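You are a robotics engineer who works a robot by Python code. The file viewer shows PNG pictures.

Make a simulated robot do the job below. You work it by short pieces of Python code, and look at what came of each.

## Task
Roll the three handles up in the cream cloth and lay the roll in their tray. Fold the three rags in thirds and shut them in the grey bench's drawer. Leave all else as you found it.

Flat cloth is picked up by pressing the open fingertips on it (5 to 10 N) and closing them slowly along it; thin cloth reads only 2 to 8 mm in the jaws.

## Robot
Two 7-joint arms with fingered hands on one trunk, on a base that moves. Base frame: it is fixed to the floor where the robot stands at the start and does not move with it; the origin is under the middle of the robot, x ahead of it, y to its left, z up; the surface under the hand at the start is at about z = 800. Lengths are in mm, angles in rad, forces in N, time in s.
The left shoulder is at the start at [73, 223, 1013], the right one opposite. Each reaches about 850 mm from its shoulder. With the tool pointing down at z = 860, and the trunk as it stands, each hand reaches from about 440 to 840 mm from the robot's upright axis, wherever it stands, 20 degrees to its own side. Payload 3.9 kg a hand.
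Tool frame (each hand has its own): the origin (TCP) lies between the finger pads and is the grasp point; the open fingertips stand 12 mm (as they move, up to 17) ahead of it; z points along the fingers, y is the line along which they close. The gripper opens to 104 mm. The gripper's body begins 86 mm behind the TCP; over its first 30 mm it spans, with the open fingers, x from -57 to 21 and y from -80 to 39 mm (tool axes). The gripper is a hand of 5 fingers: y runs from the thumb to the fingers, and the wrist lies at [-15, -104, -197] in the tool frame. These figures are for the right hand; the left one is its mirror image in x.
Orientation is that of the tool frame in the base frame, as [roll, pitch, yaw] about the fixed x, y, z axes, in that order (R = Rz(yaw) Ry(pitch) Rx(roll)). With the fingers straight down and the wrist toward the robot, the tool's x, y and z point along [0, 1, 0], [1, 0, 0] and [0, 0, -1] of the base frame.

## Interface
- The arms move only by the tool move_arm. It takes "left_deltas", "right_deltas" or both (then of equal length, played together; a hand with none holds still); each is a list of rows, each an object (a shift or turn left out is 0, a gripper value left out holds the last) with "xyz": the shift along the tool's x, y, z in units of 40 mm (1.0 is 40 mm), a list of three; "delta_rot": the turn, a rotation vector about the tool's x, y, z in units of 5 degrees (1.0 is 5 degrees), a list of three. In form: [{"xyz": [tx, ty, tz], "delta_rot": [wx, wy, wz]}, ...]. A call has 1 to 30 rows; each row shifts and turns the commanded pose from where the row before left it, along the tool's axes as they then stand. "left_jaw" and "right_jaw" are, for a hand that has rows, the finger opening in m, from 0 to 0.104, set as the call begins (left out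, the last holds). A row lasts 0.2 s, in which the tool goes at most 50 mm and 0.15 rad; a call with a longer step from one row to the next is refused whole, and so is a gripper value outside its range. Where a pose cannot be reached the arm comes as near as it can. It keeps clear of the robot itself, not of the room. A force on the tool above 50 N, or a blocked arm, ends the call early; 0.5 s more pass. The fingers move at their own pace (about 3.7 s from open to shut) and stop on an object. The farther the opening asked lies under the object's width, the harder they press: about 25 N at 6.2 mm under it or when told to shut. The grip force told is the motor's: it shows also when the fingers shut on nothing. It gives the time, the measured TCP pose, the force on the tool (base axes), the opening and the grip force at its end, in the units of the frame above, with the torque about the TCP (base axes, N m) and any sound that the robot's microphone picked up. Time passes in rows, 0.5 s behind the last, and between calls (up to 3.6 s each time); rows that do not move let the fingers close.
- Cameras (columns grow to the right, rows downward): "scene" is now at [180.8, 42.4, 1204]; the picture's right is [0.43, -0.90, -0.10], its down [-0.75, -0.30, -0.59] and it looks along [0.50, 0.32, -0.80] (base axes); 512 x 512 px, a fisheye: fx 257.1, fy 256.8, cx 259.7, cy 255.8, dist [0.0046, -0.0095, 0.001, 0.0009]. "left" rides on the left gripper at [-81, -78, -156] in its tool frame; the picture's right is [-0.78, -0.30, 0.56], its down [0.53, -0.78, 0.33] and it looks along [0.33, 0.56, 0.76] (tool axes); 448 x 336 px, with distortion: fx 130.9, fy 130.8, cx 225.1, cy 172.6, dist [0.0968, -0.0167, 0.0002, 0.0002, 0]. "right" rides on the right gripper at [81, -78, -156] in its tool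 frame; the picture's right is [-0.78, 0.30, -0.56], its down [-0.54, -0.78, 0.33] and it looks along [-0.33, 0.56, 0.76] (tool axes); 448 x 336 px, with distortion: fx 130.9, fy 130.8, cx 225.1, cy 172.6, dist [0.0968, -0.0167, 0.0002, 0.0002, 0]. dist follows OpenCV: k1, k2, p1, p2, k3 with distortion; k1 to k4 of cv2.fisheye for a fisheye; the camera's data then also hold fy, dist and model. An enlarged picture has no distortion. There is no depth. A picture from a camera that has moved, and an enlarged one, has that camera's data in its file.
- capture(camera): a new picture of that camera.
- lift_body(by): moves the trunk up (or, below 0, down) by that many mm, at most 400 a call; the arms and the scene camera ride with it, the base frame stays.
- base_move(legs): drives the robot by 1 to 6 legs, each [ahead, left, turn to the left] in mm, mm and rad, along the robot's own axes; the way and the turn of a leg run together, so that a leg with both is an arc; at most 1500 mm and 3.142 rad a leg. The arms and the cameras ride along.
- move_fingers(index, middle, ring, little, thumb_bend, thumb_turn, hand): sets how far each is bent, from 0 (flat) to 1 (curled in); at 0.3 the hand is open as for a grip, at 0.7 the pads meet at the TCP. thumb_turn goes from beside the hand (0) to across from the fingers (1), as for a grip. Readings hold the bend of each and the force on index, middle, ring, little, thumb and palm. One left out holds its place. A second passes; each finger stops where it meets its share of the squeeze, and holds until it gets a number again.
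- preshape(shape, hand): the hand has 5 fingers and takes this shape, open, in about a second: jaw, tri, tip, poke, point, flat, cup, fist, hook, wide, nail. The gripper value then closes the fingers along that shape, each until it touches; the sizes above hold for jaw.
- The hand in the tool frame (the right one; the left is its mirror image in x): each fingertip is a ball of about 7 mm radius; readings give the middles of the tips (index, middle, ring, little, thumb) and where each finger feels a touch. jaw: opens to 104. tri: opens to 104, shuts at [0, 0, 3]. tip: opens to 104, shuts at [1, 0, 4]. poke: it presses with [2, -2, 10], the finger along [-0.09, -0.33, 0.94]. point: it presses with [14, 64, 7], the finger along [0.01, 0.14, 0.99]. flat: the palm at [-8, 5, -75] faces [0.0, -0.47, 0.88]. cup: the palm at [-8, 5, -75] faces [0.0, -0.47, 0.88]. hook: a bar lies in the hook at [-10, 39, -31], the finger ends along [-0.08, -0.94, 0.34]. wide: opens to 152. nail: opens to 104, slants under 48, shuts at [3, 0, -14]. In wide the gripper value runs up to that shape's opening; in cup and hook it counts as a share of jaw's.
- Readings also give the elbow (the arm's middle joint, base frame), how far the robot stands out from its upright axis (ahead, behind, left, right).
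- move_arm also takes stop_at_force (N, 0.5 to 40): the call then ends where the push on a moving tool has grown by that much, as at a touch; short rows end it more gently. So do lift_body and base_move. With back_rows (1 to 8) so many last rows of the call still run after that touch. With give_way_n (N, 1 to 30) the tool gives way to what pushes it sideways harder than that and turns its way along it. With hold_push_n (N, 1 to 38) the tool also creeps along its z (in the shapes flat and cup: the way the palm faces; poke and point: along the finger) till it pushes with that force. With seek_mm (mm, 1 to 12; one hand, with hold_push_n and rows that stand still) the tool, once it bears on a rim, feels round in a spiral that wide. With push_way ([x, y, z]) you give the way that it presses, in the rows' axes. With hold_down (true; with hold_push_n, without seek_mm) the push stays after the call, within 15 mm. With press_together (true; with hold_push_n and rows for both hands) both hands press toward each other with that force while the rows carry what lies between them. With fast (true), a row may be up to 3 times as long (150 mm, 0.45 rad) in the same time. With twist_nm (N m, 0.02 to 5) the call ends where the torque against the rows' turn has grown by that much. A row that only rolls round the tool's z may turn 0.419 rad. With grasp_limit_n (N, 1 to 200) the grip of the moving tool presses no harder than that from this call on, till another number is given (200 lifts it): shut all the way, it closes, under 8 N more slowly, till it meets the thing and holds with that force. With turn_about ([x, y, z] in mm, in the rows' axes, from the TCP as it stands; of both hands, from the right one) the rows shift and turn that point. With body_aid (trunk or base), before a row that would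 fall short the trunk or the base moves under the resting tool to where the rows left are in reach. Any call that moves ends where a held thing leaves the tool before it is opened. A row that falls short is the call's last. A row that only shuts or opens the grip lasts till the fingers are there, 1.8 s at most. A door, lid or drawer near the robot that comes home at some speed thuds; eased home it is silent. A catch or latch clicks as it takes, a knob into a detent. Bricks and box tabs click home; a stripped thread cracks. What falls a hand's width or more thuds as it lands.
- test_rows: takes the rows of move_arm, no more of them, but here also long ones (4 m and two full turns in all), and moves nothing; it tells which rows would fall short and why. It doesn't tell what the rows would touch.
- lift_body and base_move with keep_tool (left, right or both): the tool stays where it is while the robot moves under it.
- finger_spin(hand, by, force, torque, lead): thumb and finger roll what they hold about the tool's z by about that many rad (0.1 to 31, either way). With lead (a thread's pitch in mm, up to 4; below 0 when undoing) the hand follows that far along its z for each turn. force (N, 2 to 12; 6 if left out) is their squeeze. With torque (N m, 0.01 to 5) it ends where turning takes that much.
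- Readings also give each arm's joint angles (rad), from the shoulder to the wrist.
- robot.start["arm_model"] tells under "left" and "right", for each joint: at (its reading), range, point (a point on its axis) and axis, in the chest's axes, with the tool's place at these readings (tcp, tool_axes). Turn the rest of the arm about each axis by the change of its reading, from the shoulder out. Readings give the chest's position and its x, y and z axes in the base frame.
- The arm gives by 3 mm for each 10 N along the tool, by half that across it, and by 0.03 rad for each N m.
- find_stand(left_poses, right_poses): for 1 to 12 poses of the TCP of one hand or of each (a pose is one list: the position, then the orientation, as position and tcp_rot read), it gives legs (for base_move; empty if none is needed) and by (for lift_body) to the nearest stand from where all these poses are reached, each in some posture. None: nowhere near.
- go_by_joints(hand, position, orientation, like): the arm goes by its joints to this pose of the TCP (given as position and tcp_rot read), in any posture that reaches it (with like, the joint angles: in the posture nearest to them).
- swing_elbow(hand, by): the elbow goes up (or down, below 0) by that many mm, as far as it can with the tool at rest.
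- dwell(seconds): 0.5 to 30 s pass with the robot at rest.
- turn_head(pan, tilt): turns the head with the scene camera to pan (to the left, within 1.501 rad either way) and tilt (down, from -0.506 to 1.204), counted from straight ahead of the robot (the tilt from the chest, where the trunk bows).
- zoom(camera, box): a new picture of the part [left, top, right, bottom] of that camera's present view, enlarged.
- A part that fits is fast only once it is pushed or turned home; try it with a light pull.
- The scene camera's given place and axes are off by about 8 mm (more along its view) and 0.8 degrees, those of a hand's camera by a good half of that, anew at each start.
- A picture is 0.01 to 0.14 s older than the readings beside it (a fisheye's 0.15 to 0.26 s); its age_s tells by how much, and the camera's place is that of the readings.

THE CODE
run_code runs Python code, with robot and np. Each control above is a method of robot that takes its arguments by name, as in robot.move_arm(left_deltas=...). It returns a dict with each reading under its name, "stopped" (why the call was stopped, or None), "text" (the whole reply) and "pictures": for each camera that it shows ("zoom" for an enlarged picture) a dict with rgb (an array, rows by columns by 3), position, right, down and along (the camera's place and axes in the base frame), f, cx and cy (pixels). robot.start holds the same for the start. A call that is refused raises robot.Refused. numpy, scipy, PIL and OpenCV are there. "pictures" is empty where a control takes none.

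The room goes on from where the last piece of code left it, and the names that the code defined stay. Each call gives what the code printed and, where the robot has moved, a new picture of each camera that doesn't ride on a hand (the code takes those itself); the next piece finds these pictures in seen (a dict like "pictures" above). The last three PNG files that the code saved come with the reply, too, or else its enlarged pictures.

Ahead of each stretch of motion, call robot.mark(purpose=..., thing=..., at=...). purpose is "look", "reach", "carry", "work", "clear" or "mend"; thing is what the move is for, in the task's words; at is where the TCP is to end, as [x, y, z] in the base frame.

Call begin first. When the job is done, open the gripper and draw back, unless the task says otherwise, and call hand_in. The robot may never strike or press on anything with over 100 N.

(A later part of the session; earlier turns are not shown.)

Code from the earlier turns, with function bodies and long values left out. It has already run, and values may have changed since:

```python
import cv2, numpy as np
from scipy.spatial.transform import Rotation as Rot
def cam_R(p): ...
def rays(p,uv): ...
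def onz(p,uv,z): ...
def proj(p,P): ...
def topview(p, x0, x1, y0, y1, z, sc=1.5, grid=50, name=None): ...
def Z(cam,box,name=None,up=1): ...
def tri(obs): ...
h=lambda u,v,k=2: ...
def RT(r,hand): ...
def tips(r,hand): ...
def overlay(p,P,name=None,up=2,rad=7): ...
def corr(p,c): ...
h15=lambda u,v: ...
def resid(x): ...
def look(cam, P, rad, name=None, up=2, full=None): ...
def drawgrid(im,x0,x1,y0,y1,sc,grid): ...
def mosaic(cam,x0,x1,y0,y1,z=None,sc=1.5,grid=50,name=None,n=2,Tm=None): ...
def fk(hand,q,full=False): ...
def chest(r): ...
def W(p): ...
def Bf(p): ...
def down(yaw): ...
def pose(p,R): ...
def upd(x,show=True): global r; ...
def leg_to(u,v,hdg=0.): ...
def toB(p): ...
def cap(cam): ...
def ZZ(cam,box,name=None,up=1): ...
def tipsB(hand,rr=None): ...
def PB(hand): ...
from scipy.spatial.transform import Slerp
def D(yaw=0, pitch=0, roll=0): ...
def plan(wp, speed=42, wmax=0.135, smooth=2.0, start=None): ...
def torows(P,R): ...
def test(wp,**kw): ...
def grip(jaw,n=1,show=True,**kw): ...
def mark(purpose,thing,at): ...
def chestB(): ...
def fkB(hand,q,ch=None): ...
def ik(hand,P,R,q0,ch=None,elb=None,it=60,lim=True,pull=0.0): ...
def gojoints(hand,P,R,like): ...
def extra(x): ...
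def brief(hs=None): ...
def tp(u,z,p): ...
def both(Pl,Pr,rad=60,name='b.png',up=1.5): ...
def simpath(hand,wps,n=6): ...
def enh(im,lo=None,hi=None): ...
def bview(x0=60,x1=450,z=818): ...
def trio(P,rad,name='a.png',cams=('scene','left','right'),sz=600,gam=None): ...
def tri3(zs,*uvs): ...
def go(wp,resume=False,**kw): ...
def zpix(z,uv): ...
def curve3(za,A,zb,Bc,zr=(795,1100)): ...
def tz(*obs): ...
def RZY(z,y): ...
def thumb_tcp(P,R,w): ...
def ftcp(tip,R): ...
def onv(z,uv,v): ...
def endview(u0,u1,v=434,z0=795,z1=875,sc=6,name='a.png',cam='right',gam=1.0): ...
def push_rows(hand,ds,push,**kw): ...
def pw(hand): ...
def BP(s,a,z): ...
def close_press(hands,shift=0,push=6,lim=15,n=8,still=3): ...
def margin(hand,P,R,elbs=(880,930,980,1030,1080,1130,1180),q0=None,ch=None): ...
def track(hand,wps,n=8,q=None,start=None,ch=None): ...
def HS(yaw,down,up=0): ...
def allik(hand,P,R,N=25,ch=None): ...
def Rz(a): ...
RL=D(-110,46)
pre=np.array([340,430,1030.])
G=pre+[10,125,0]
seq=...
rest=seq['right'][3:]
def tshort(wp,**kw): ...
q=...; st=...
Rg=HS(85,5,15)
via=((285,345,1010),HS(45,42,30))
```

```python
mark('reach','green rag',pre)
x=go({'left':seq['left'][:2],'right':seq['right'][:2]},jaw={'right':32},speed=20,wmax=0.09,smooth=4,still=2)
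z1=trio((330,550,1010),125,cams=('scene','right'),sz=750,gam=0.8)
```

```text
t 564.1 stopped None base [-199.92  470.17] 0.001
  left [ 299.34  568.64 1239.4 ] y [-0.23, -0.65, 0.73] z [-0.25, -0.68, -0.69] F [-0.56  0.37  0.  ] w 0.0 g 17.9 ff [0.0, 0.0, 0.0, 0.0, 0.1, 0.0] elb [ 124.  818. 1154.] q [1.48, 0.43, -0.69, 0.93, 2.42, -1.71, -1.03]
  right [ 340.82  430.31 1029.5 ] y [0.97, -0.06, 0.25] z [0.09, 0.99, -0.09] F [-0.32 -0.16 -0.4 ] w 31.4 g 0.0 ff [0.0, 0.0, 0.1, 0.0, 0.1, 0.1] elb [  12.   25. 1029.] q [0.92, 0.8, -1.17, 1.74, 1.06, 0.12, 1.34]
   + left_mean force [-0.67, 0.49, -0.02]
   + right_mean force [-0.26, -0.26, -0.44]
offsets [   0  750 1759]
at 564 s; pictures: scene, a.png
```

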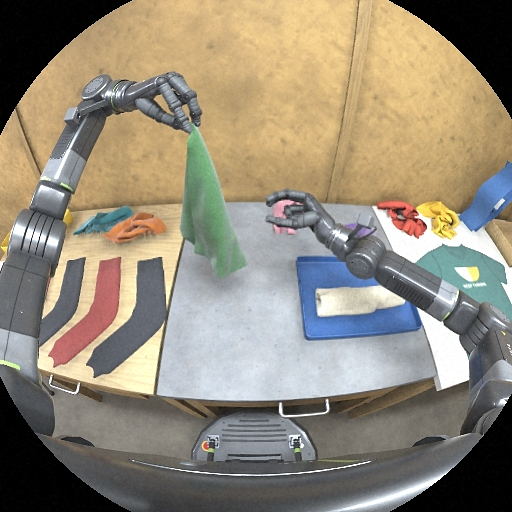

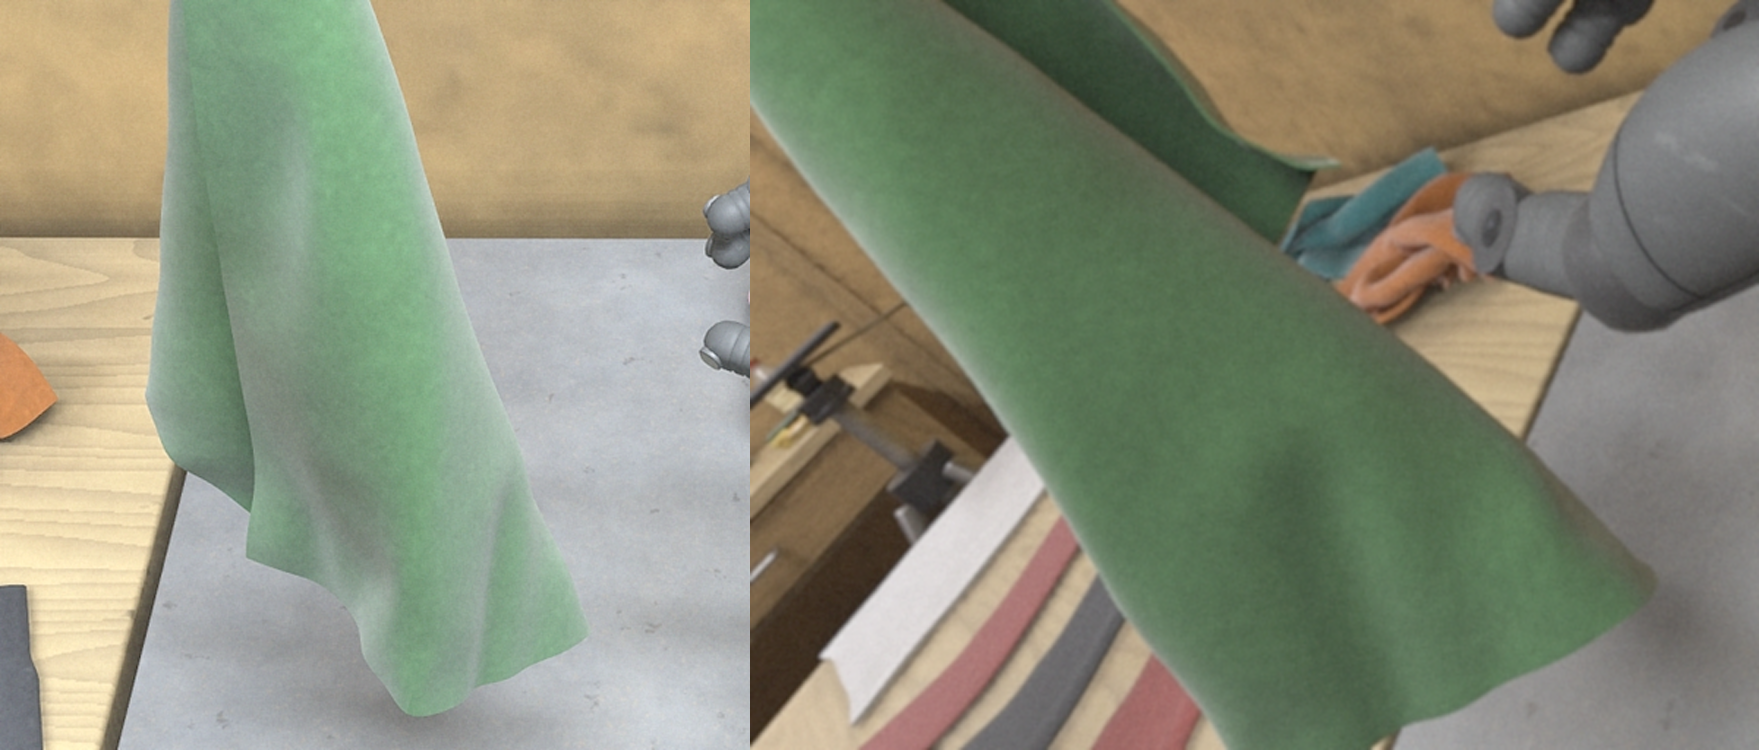

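```python
z1=trio((355,560,1020),85,cams=('left','right'),sz=680,gam=0.7)
```

```text
offsets [   0  915 1830]
at 564 s; pictures: a.png
```

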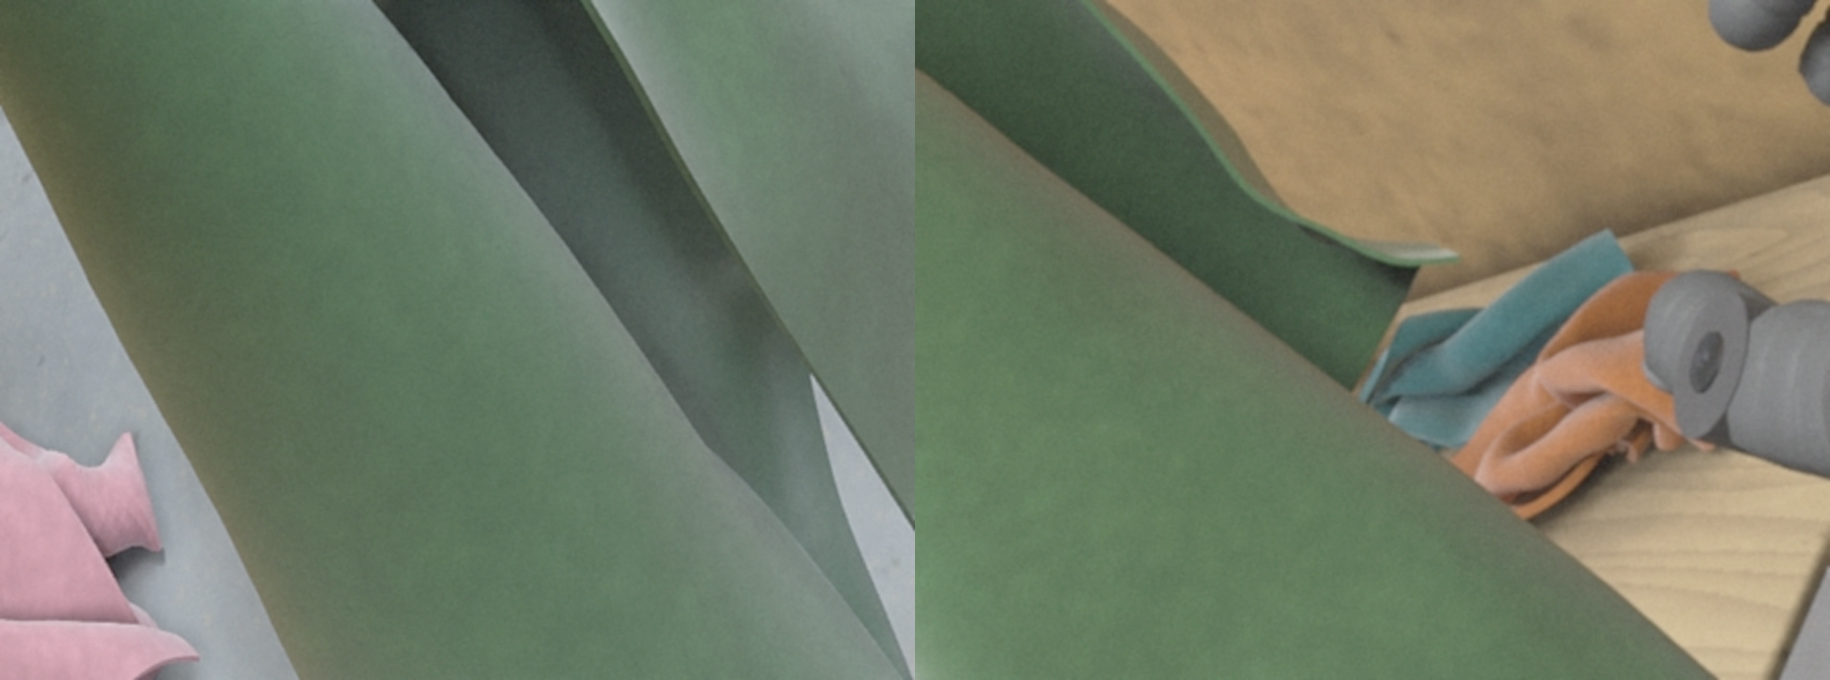

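```python
zr=z1[1]; o=np.array(zr['position'],float); print(o)
d=rays(zr,zpix(zr,(1458,257)))[0]
PLn=PB('left')[0]
for t_ in np.arange(260,400,15):
    p=o+d*t_; print(t_,p.round(1),round(np.linalg.norm(p-PLn),1),round(np.linalg.norm((p-PLn)[:2]),1))
print('pred',PLn+Rz(-125)@(np.array([369.6,475.1,1024.9])-[384.6,420,1245.1]))
for q_ in [(1417,266),(1350,243),(1255,198),(1180,110)]:
    d_=rays(zr,zpix(zr,q_))[0]; print(q_,[(o+d_*((v_-o[1])/d_[1])).round().tolist() for v_ in (545,565,585)])
```

```text
[ 226.32  285.22 1102.92]
260 [ 339.2  508.5 1032.1] 219.5 72.2
275 [ 345.8  521.4 1028. ] 221.5 66.3
290 [ 352.3  534.2 1023.9] 224.5 63.1
305 [ 358.8  547.1 1019.9] 228.5 63.2
320 [ 365.3  560.  1015.8] 233.3 66.5
335 [ 371.8  572.9 1011.7] 239.0 72.6
350 [ 378.3  585.8 1007.6] 245.5 80.8
365 [ 384.8  598.6 1003.5] 252.7 90.6
380 [391.4 611.5 999.4] 260.6 101.5
395 [397.9 624.4 995.3] 269.0 113.2
pred [ 353.08  549.32 1019.2 ]
(1417, 266) [[350.0, 545.0, 1026.0], [360.0, 565.0, 1020.0], [370.0, 585.0, 1014.0]]
(1350, 243) [[344.0, 545.0, 1039.0], [354.0, 565.0, 1034.0], [363.0, 585.0, 1029.0]]
(1255, 198) [[338.0, 545.0, 1058.0], [347.0, 565.0, 1055.0], [355.0, 585.0, 1051.0]]
(1180, 110) [[340.0, 545.0, 1079.0], [349.0, 565.0, 1077.0], [358.0, 585.0, 1075.0]]
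at 564 s; pictures: none, as the robot has not moved
```

```python
zprev=z1[1]
Rg=HS(90,3,25); G=np.array([354,560,1030.])
mark('reach','green rag',G)
x=go({'right':[(G-[0,42,0],Rg)]},speed=22,still=1)
z1=trio((355,545,1025),55,cams=('scene','right'),sz=750,gam=0.7); print(tipsB('right').round(1)[[0,1,4]])
```

```text
t 566.0 stopped None base [-199.92  470.17] 0.001
  left [ 299.43  569.34 1239.3 ] y [-0.23, -0.65, 0.73] z [-0.25, -0.68, -0.69] F [-0.72  0.7   0.1 ] w 0.0 g 17.3 ff [0.0, 0.0, 0.0, 0.0, 0.0, 0.1] elb [ 124.  818. 1154.] q [1.48, 0.43, -0.69, 0.94, 2.42, -1.71, -1.03]
  right [ 353.74  518.99 1030.6 ] y [0.91, 0.02, 0.42] z [-0.0, 1.0, -0.05] F [-0.24 -0.27 -0.5 ] w 31.4 g 0.0 ff [0.0, 0.1, 0.1, 0.0, 0.0, 0.0] elb [  68.   91. 1026.] q [1.04, 0.55, -1.34, 1.5, 0.92, 0.34, 1.38]
offsets [   0  750 1759]
[[ 370.5  523.8 1048.6]
 [ 377.9  523.5 1032. ]
 [ 332.4  521.5 1020.9]]
at 566 s; pictures: scene, a.png
```

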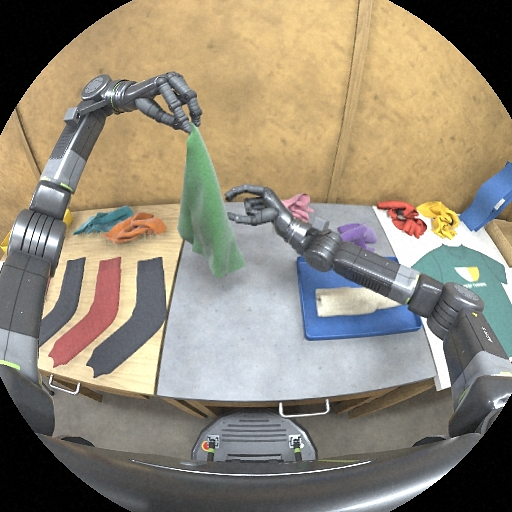

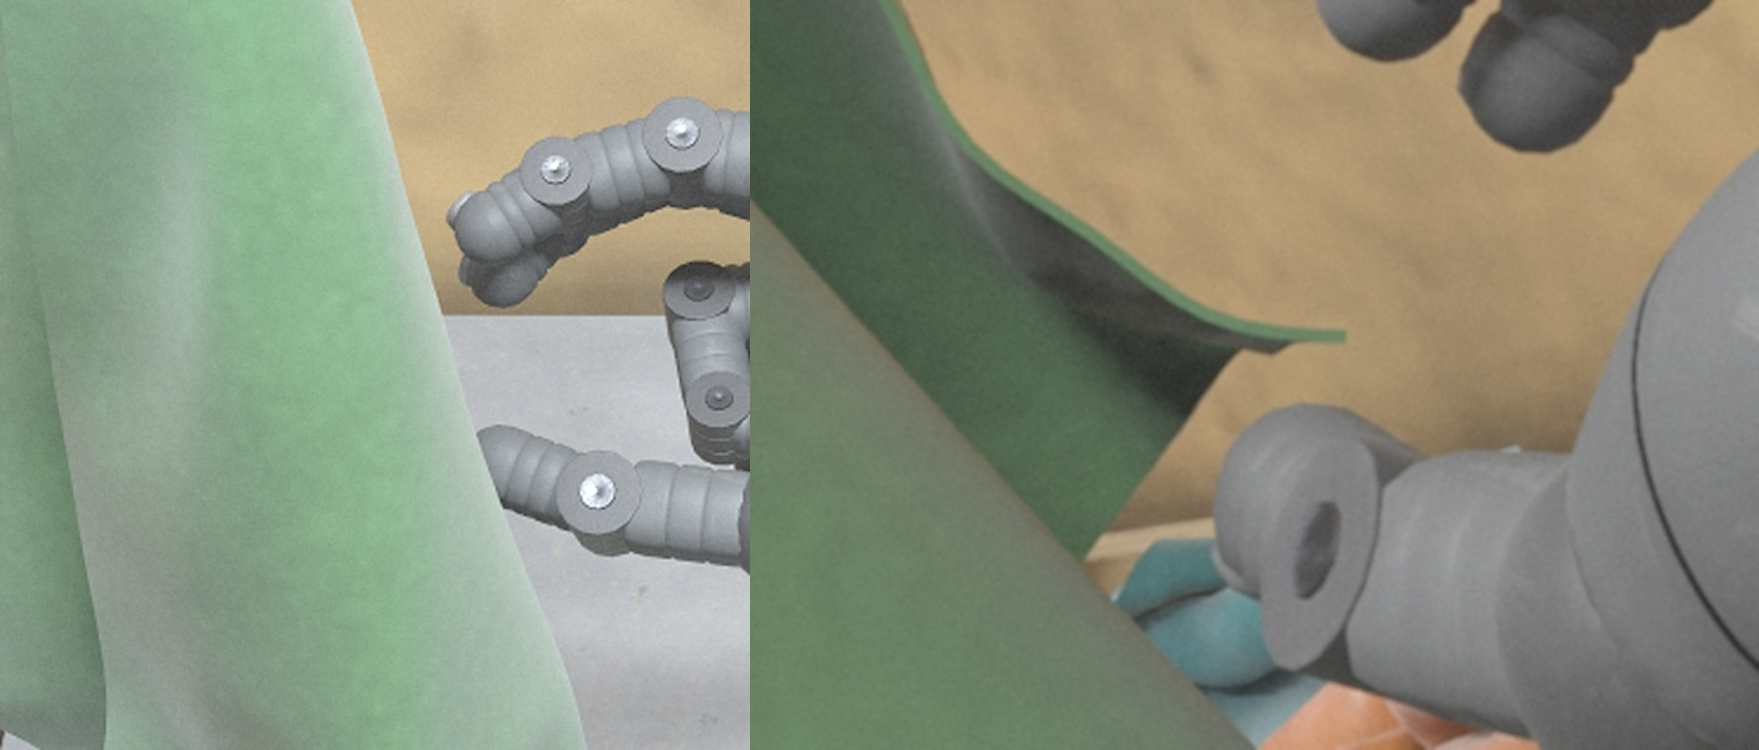

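```python
print(tz((zprev,(1458,257)),(z1[1],(1345,336))))
print(tz((zprev,(1417,266)),(z1[1],(1240,350))))
zr=z1[1]; o=np.array(zr['position'],float); d=rays(zr,zpix(zr,(1345,336)))[0]; PLn=PB('left')[0]
for v_ in (535,545,555,565):
    p=o+d*((v_-o[1])/d[1]); print(p.round(1),round(np.linalg.norm(p-PLn),1))
print(curve3(zr,[(1270,332),(1200,312),(1100,248),(1000,180),(950,125)],zprev,[(1458,257),(1400,258),(1350,243),(1255,198),(1180,110),(1100,10)]).round(1))
```

```text
(array([ 352.28,  534.33, 1024.08]), array([0.17, 0.17]))
(array([ 356.56,  558.39, 1022.77]), array([0.7, 0.7]))
[ 352.6  535.  1024. ] 224.4
[ 358.8  545.  1021. ] 227.6
[ 364.9  555.  1017.9] 231.3
[ 371.1  565.  1014.9] 235.7
[[ 352.1  544.6 1026.5    0.2]
 [ 349.5  548.4 1031.5    0.3]
 [ 342.9  544.7 1043.     0.3]
 [ 342.6  552.1 1052.5    0.2]
 [ 338.2  545.1 1060.     0.5]]
at 566 s; pictures: none, as the robot has not moved
```

```python
G=np.array([352,557,1032.]); mark('reach','green rag',G)
x=go({'right':[(G,Rg)]},speed=16,still=0,show=False)
z0=trio((355,550,1025),50,'b.png',cams=('right',),sz=500,gam=0.7)
x=grip({'right':0},4,grasp_limit_n=18)
z1=trio((355,550,1025),55,cams=('scene','right'),sz=650,gam=0.7); print(tipsB('right').round(1)[[0,1,4]])
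```

```text
offsets [  0 673]
t 570.8 stopped None base [-199.92  470.17] 0.001
  left [ 299.55  569.52 1239.2 ] y [-0.23, -0.65, 0.73] z [-0.25, -0.68, -0.69] F [-0.64  0.49 -0.1 ] w 0.0 g 18.2 ff [0.0, 0.0, 0.0, 0.1, 0.0, 0.0] elb [ 124.  818. 1154.] q [1.48, 0.43, -0.69, 0.94, 2.42, -1.71, -1.03]
  right [ 352.2  557.1 1031.7] y [0.9, 0.02, 0.43] z [0.0, 1.0, -0.05] F [-0.48  0.16 -0.7 ] w 0.0 g 18.1 ff [0.0, 0.0, 0.0, 0.1, 0.1, 0.0] elb [  72.  121. 1007.] q [0.99, 0.45, -1.26, 1.48, 0.93, 0.25, 1.27]
   + left_mean force [-0.61, 0.48, -0.01]
   + right_mean force [-0.48, 0.0, -0.62]
offsets [   0  650 1524]
[[ 346.7  560.4 1041. ]
 [ 355.7  561.6 1023.7]
 [ 344.4  560.1 1028.9]]
at 571 s; pictures: scene, b.png, a.png
```

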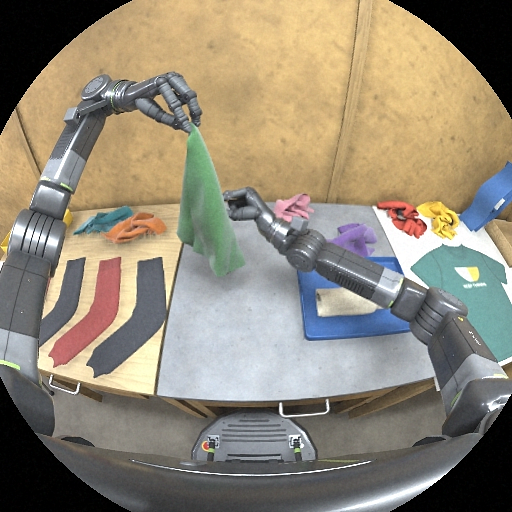

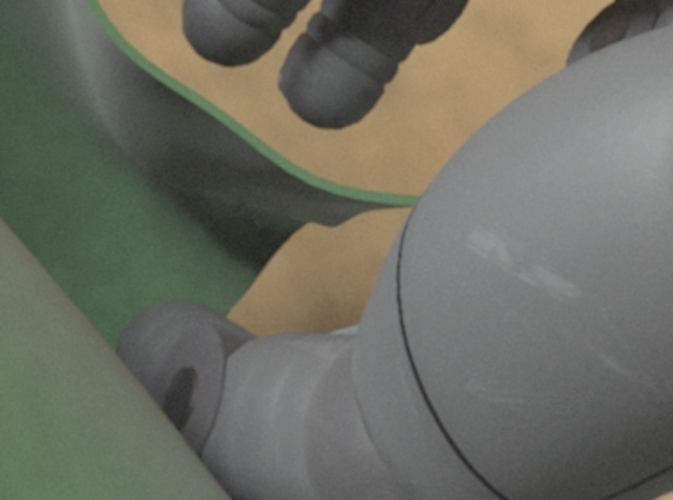

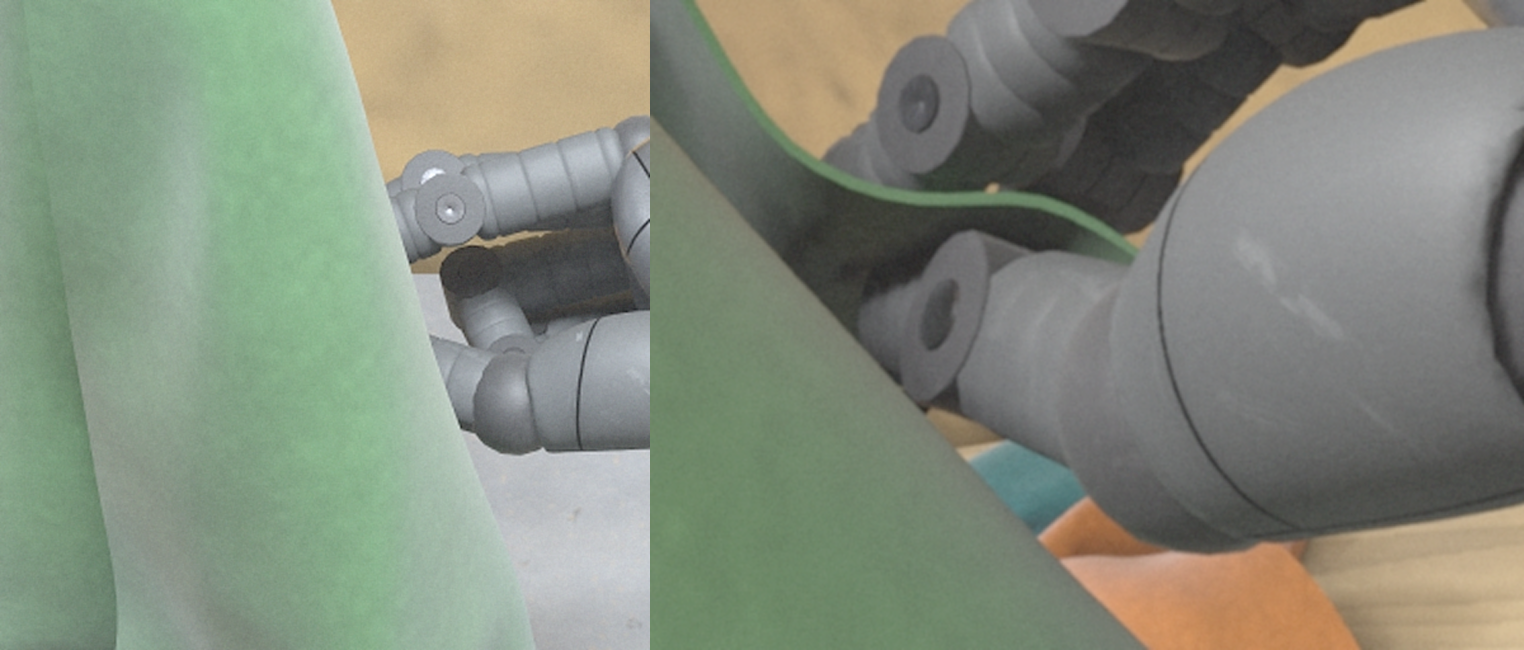

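```python
mark('work','green rag',(300,412,1150))
def mid(Ra,Rb,t): return Slerp([0,1],Rot.from_matrix([Ra,Rb]))(t).as_matrix()
RRs=D(10,0,18); RLs=D(-110,35)
L=[];Rr=[]
for t_ in (0.33,0.66,1.0):
    pl_=np.array([299.5,569.5,1239])*(1-t_)+np.array([300,625,1150])*t_
    a=np.radians(4+86*t_); d=np.array([0.25*(1-t_),-np.sin(a),-np.cos(a)]); d/=np.linalg.norm(d)
    L.append((pl_,mid(RL,RLs,t_))); Rr.append((pl_+d*211,mid(Rg,RRs,t_)))
if tshort({'left':L,'right':Rr},speed=22,wmax=0.1,smooth=3):
    x=go({'left':L,'right':Rr},speed=22,wmax=0.1,smooth=3,still=2)
z1=trio((300,520,1000),220,cams=('scene',),sz=1000,gam=0.8)
```

```text
16 every row is in reach
t 574.7 stopped None base [-199.92  470.17] 0.001
  left [ 300.43  624.96 1150.5 ] y [-0.28, -0.77, 0.57] z [-0.19, -0.54, -0.82] F [-0.6   0.08  0.1 ] w 0.0 g 17.9 ff [0.0, 0.0, 0.0, 0.0, 0.0, 0.0] elb [ 105.  852. 1132.] q [1.4, 0.55, -0.75, 0.99, 2.31, -1.81, -1.17]
  right [ 300.19  413.87 1150.3 ] y [0.98, 0.17, -0.0] z [-0.06, 0.3, -0.95] F [ 0.22  0.17 -0.9 ] w 0.0 g 18.3 ff [0.0, 0.0, 0.0, 0.0, 0.1, 0.0] elb [  79.   59. 1255.] q [1.89, 0.67, -1.43, 1.79, 1.46, -1.24, 1.13]
   + left_mean force [-0.51, 0.07, 0.06]
   + right_mean force [0.15, -0.05, -0.89]
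offsets [   0 1000]
at 575 s; pictures: scene, a.png
```

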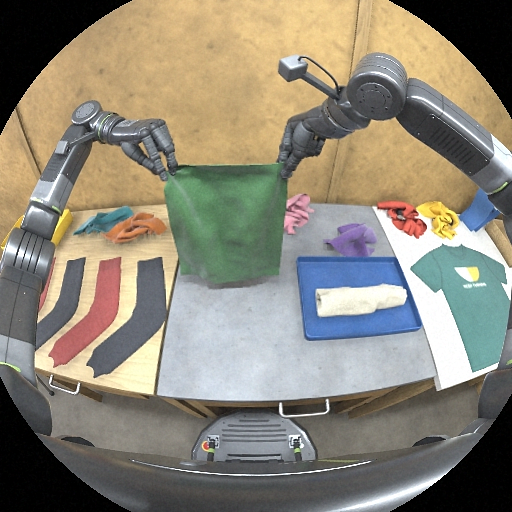

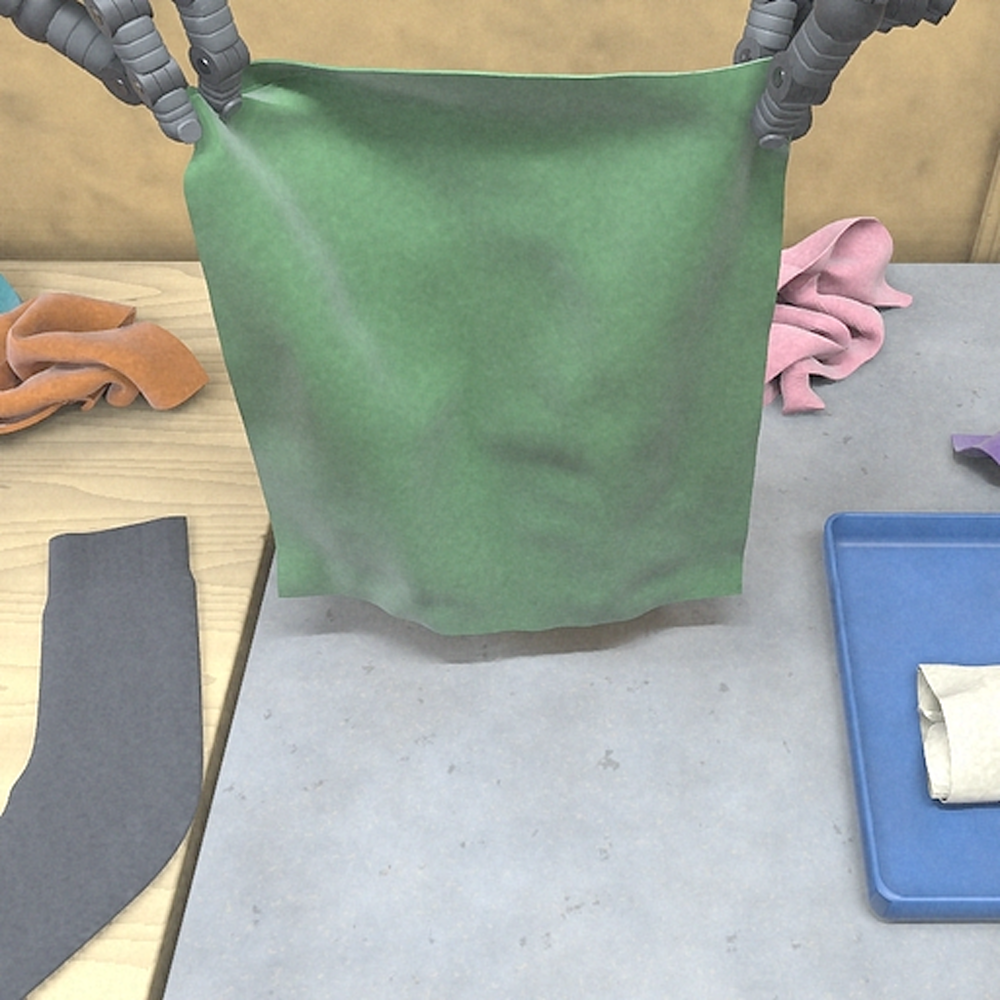

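```python
za=z1[0]
def onu(z,px,u):
    o=np.array(z['position'],float); d=rays(z,zpix(z,px)); return o+d*((u-o[0])/d[:,0])[:,None]
for u_ in (290,305,320): print(u_,onu(za,[(279,596),(742,596),(470,635),(775,58),(520,77),(260,61),(185,175)],u_).round().tolist())
z2=trio((300,520,1000),200,'b.png',cams=('left','right'),sz=700,gam=0.8)
```

```text
290 [[290.0, 652.0, 871.0], [290.0, 406.0, 870.0], [290.0, 555.0, 835.0], [290.0, 416.0, 1173.0], [290.0, 504.0, 1165.0], [290.0, 591.0, 1171.0], [290.0, 629.0, 1126.0]]
305 [[305.0, 660.0, 851.0], [305.0, 404.0, 850.0], [305.0, 558.0, 814.0], [305.0, 414.0, 1165.0], [305.0, 505.0, 1157.0], [305.0, 596.0, 1163.0], [305.0, 636.0, 1117.0]]
320 [[320.0, 667.0, 832.0], [320.0, 402.0, 830.0], [320.0, 562.0, 793.0], [320.0, 412.0, 1157.0], [320.0, 507.0, 1149.0], [320.0, 601.0, 1155.0], [320.0, 642.0, 1107.0]]
offsets [   0  942 1884]
at 577 s; pictures: b.png
```

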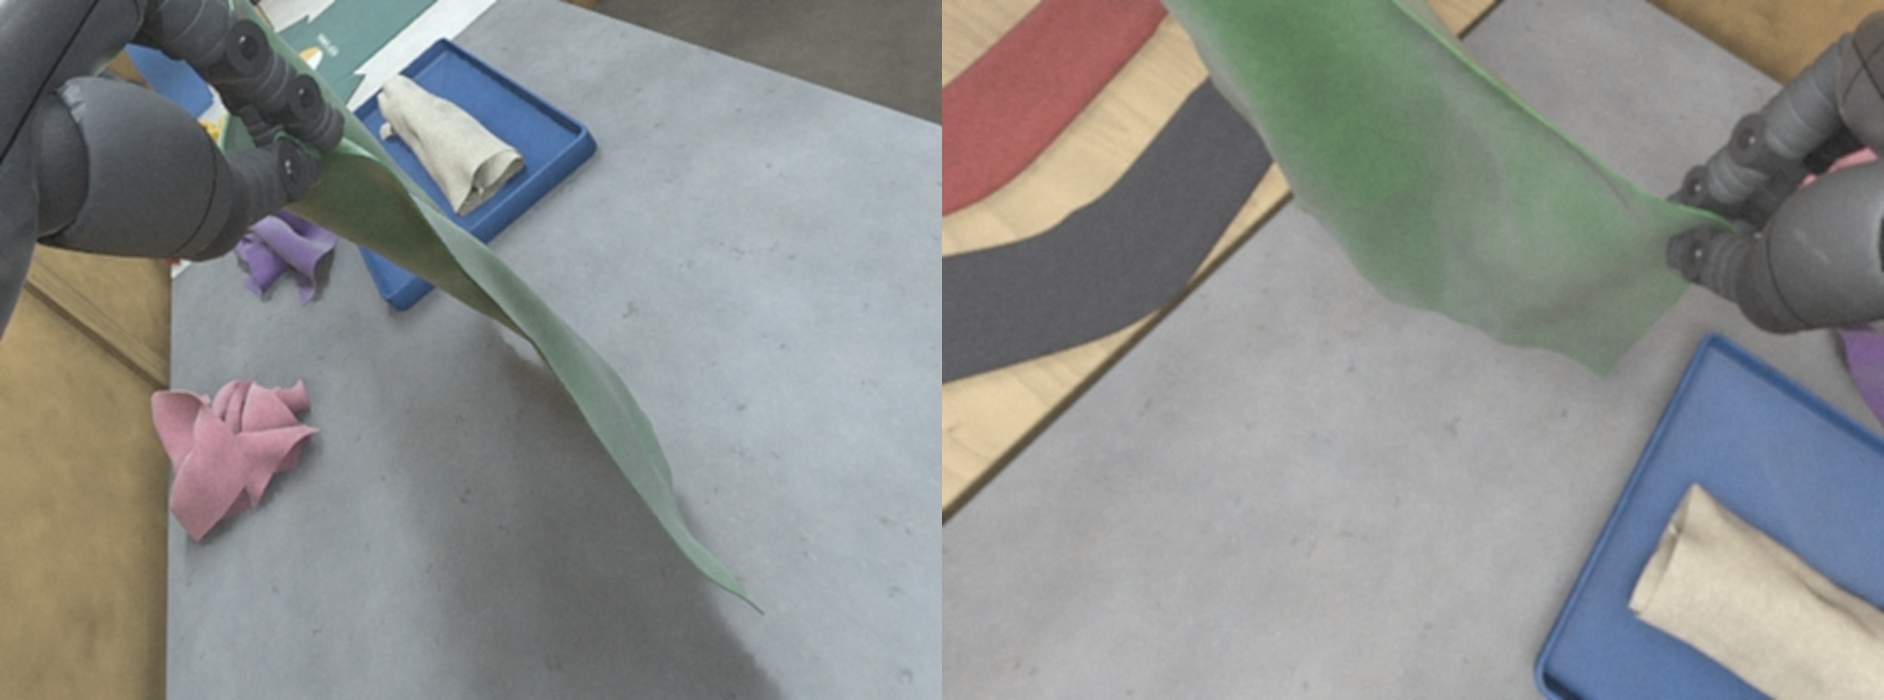

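```python
print(tz((za,(279,596)),(z2[0],(763,612))))
print(tz((za,(742,596)),(z2[1],(1606,376))))
z3=trio((300,414,1155),45,'b.png',cams=('scene','right'),sz=450,gam=0.8)
z4=trio((300,620,1145),55,'c.png',cams=('scene','left','right'),sz=450,gam=0.8)
print(tipsB('left')[[0,1,4]],tipsB('right')[[0,1,4]])
```

```text
(array([290.  , 654.27, 868.58]), array([2.07, 2.07]))
(array([305.28, 403.75, 849.65]), array([0.09, 0.09]))
offsets [   0  450 1055]
offsets [   0  450 1055 1660]
[[ 289.58  626.96 1147.45]
 [ 303.38  615.93 1150.39]
 [ 303.99  628.36 1144.39]] [[ 300.51  423.49 1149.44]
 [ 300.1   406.75 1143.64]
 [ 292.45  415.62 1148.27]]
at 577 s; pictures: b.png, c.png
```

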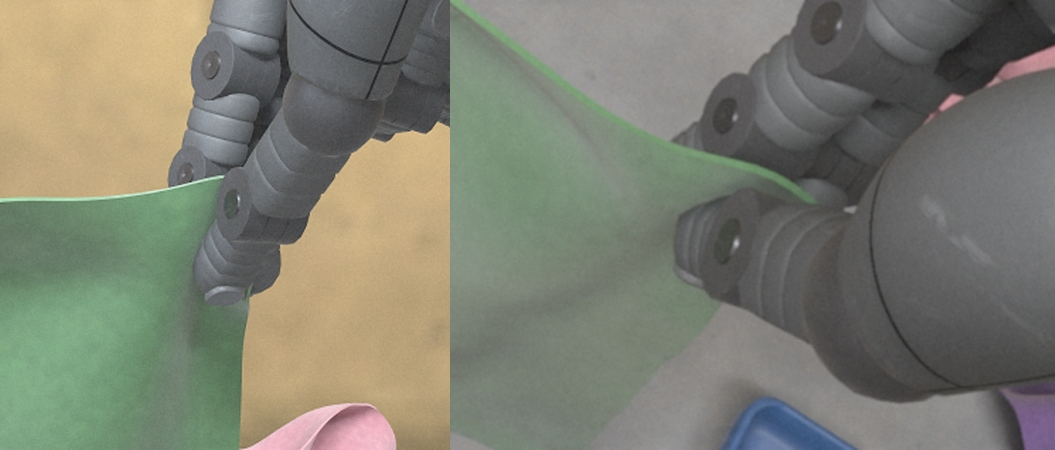

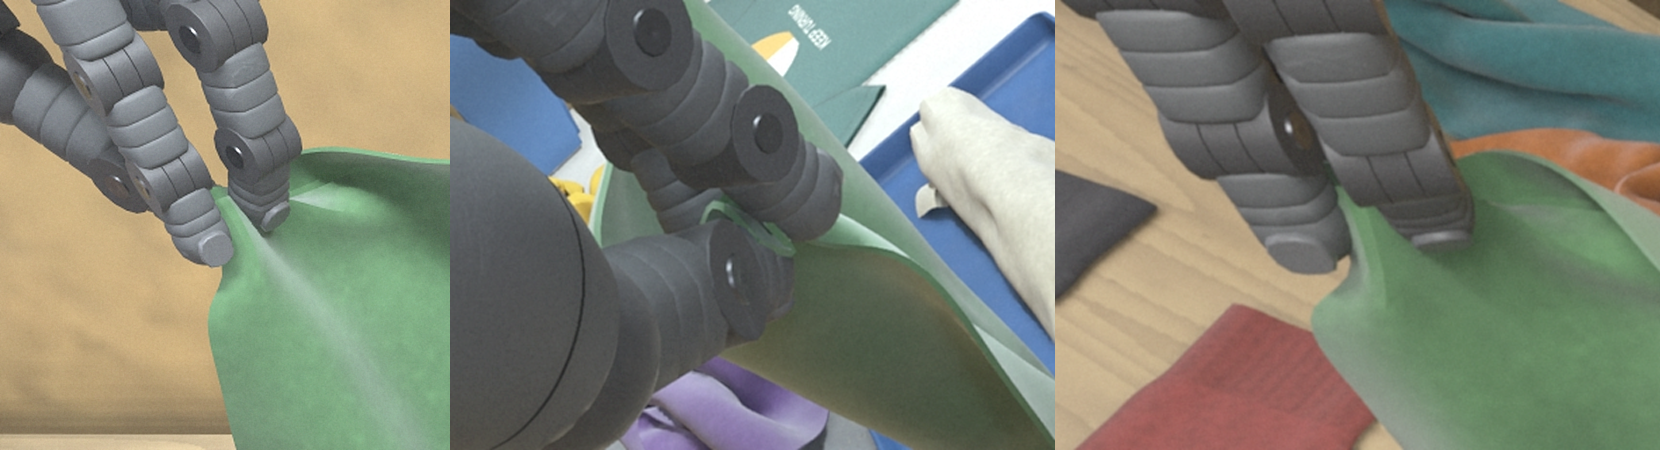

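```python
vL,vR=622,409
lay=[(345,1108),(290,1075),(200,1005),(116,948)]
RLa=[D(-100,35),D(-100,35),D(-100,32),D(-100,30)]; RRa=[D(10,0,15),D(10,-8,15),D(10,-18,12),D(10,-24,10)]
layL=[((u,vL,z-10),R) for (u,z),R in zip(lay,RLa)]; layR=[((u,vR,z),R) for (u,z),R in zip(lay,RRa)]
c=220; fold=[(c-45,982),(c+10,990),(c+90,960),(c+121,922),(c+156,876),(c+180,842),(c+192,826)]
fL=[((u-8*(i/6),vL,z-6*(1-i/6)),D(-100+15*i/6,30-5*i/6)) for i,(u,z) in enumerate(fold)]; fR=[((u,vR,z),D(10-10*i/6,-24+4*i/6,10)) for i,(u,z) in enumerate(fold)]
tshort({'left':layL+fL,'right':layR+fR},speed=20,wmax=0.1,smooth=2)
```

```text
39 every row is in reach
at 577 s; pictures: scene
```

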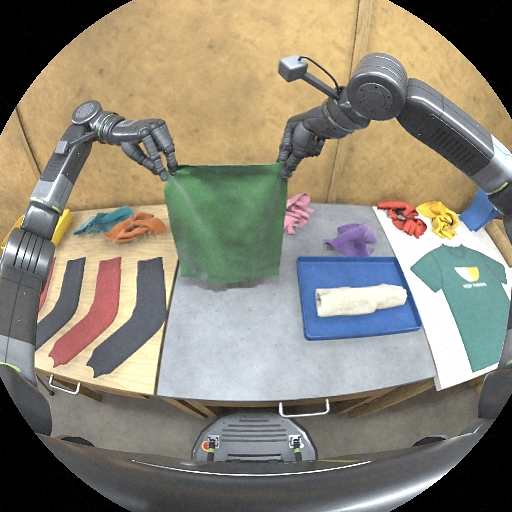

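```python
mark('work','green rag',(116,vR,948))
x=go({'left':layL,'right':layR},speed=[12,14,16,16],wmax=0.08,smooth=3,still=1)
z1=trio((280,520,820),170,cams=('left','right'),sz=700,gam=0.8)
```

```text
t 583.0 stopped None base [-199.92  470.17] 0.001
  left [116.57 623.72 937.8 ] y [-0.15, -0.85, 0.5] z [-0.09, -0.49, -0.87] F [-0.41 -0.05  0.2 ] w 0.0 g 17.7 ff [0.1, 0.0, 0.0, 0.0, 0.0, 0.0] elb [ -86.  979. 1046.] q [0.55, 1.1, -0.68, 1.98, 2.25, -1.15, -1.3]
  right [116.39 409.19 947.7 ] y [0.9, 0.16, -0.4] z [-0.42, 0.11, -0.9] F [ 0.11  0.09 -0.3 ] w 0.0 g 18.3 ff [0.0, 0.0, 0.0, 0.0, 0.1, 0.0] elb [  87.   54. 1185.] q [1.64, 0.69, -1.66, 2.26, 1.34, -1.33, 1.52]
offsets [   0  942 1884]
at 583 s; pictures: scene, a.png
```

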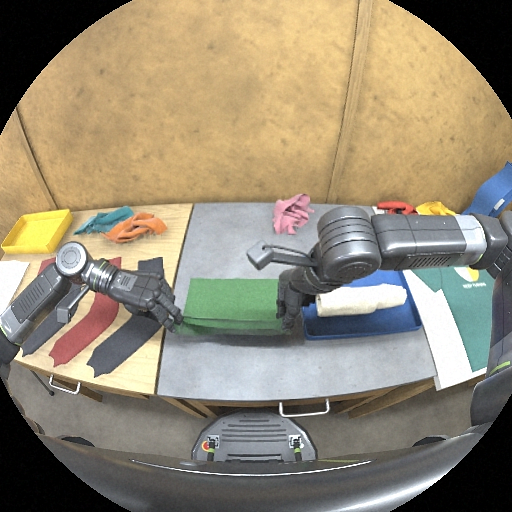

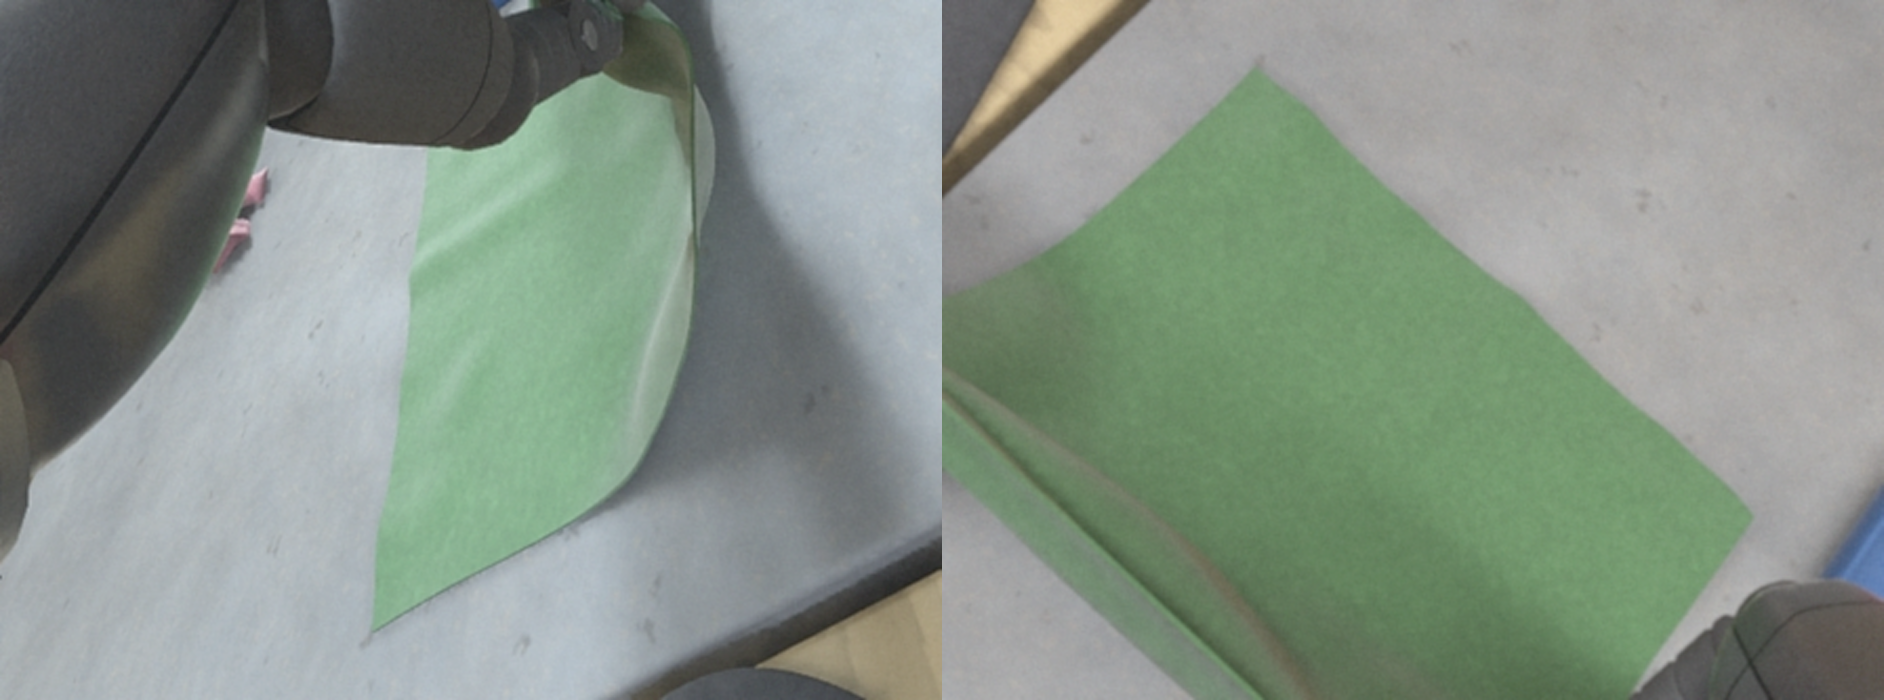

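```python
print(onz(z1[0],zpix(z1[0],[(372,632),(570,520)]),803).round(1)); print(onz(z1[1],zpix(z1[1],[(1257,67),(1753,517),(1520,297),(1090,220),(1640,680)]),803).round(1))
print(tri3(z1,(372,632),(1257,67)))
_=mosaic('scene',100,450,340,700,z=803,sc=2.5,name='b.png')
```

```text
[[326.  646.5 803. ]
 [237.9 647.8 803. ]]
[[324.8 643.1 803. ]
 [318.9 384.7 803. ]
 [324.7 514.9 803. ]
 [234.5 646.7 803. ]
 [230.7 384.1 803. ]]
(array([327.53, 645.13, 800.47]), array([0.98, 0.98]))
at 583 s; pictures: b.png
```

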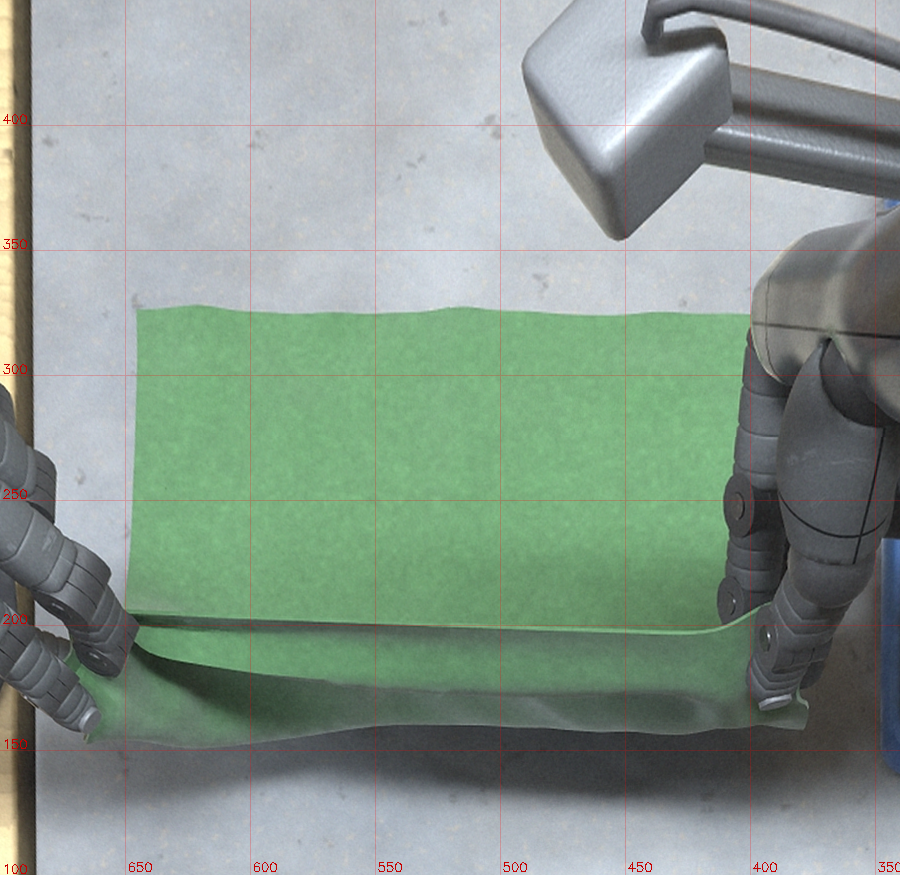

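```python
c=225; fold=[(c-45,982),(c+10,990),(c+88,960),(c+119,922),(c+152,878),(c+174,846)]
vL2,vR2=616,400
fL=[((u-2*(i/5),vL+(vL2-vL)*min(1,i/2),z-9+4*i/5),D(-100+15*i/5,30-5*i/5)) for i,(u,z) in enumerate(fold)]; fR=[((u,vR+(vR2-vR)*min(1,i/2),z),D(10-10*i/5,-24+2*i/5,10)) for i,(u,z) in enumerate(fold)]
mark('work','green rag',(c+190,vR2,824))
x=go({'left':fL,'right':fR},speed=[20,22,22,18,16,12],wmax=0.08,smooth=3,still=1)
_=mosaic('scene',150,500,340,700,z=808,sc=2.3,name='b.png')
z1=trio((300,520,820),170,cams=('left','right'),sz=600,gam=0.8)
```

```text
t 589.2 stopped None base [-199.92  470.17] 0.001
  left [397.69 615.27 841.8 ] y [0.08, -0.9, 0.42] z [0.04, -0.42, -0.91] F [-0.35 -0.36  0.3 ] w 0.0 g 18.1 ff [0.1, 0.1, 0.0, 0.0, 0.1, 0.1] elb [  97.  798. 1035.] q [1.08, 0.38, -0.83, 0.58, 1.98, -1.37, -1.63]
  right [399.   399.84 845.4 ] y [0.93, 0.0, -0.38] z [-0.37, 0.17, -0.91] F [ 0.18  0.58 -0.5 ] w 0.0 g 18.0 ff [0.1, 0.0, 0.0, 0.0, 0.1, 0.0] elb [ 136.  170. 1123.] q [1.44, 0.29, -1.65, 1.0, 1.42, -1.09, 0.83]
offsets [   0  807 1614]
at 589 s; pictures: scene, b.png, a.png
```

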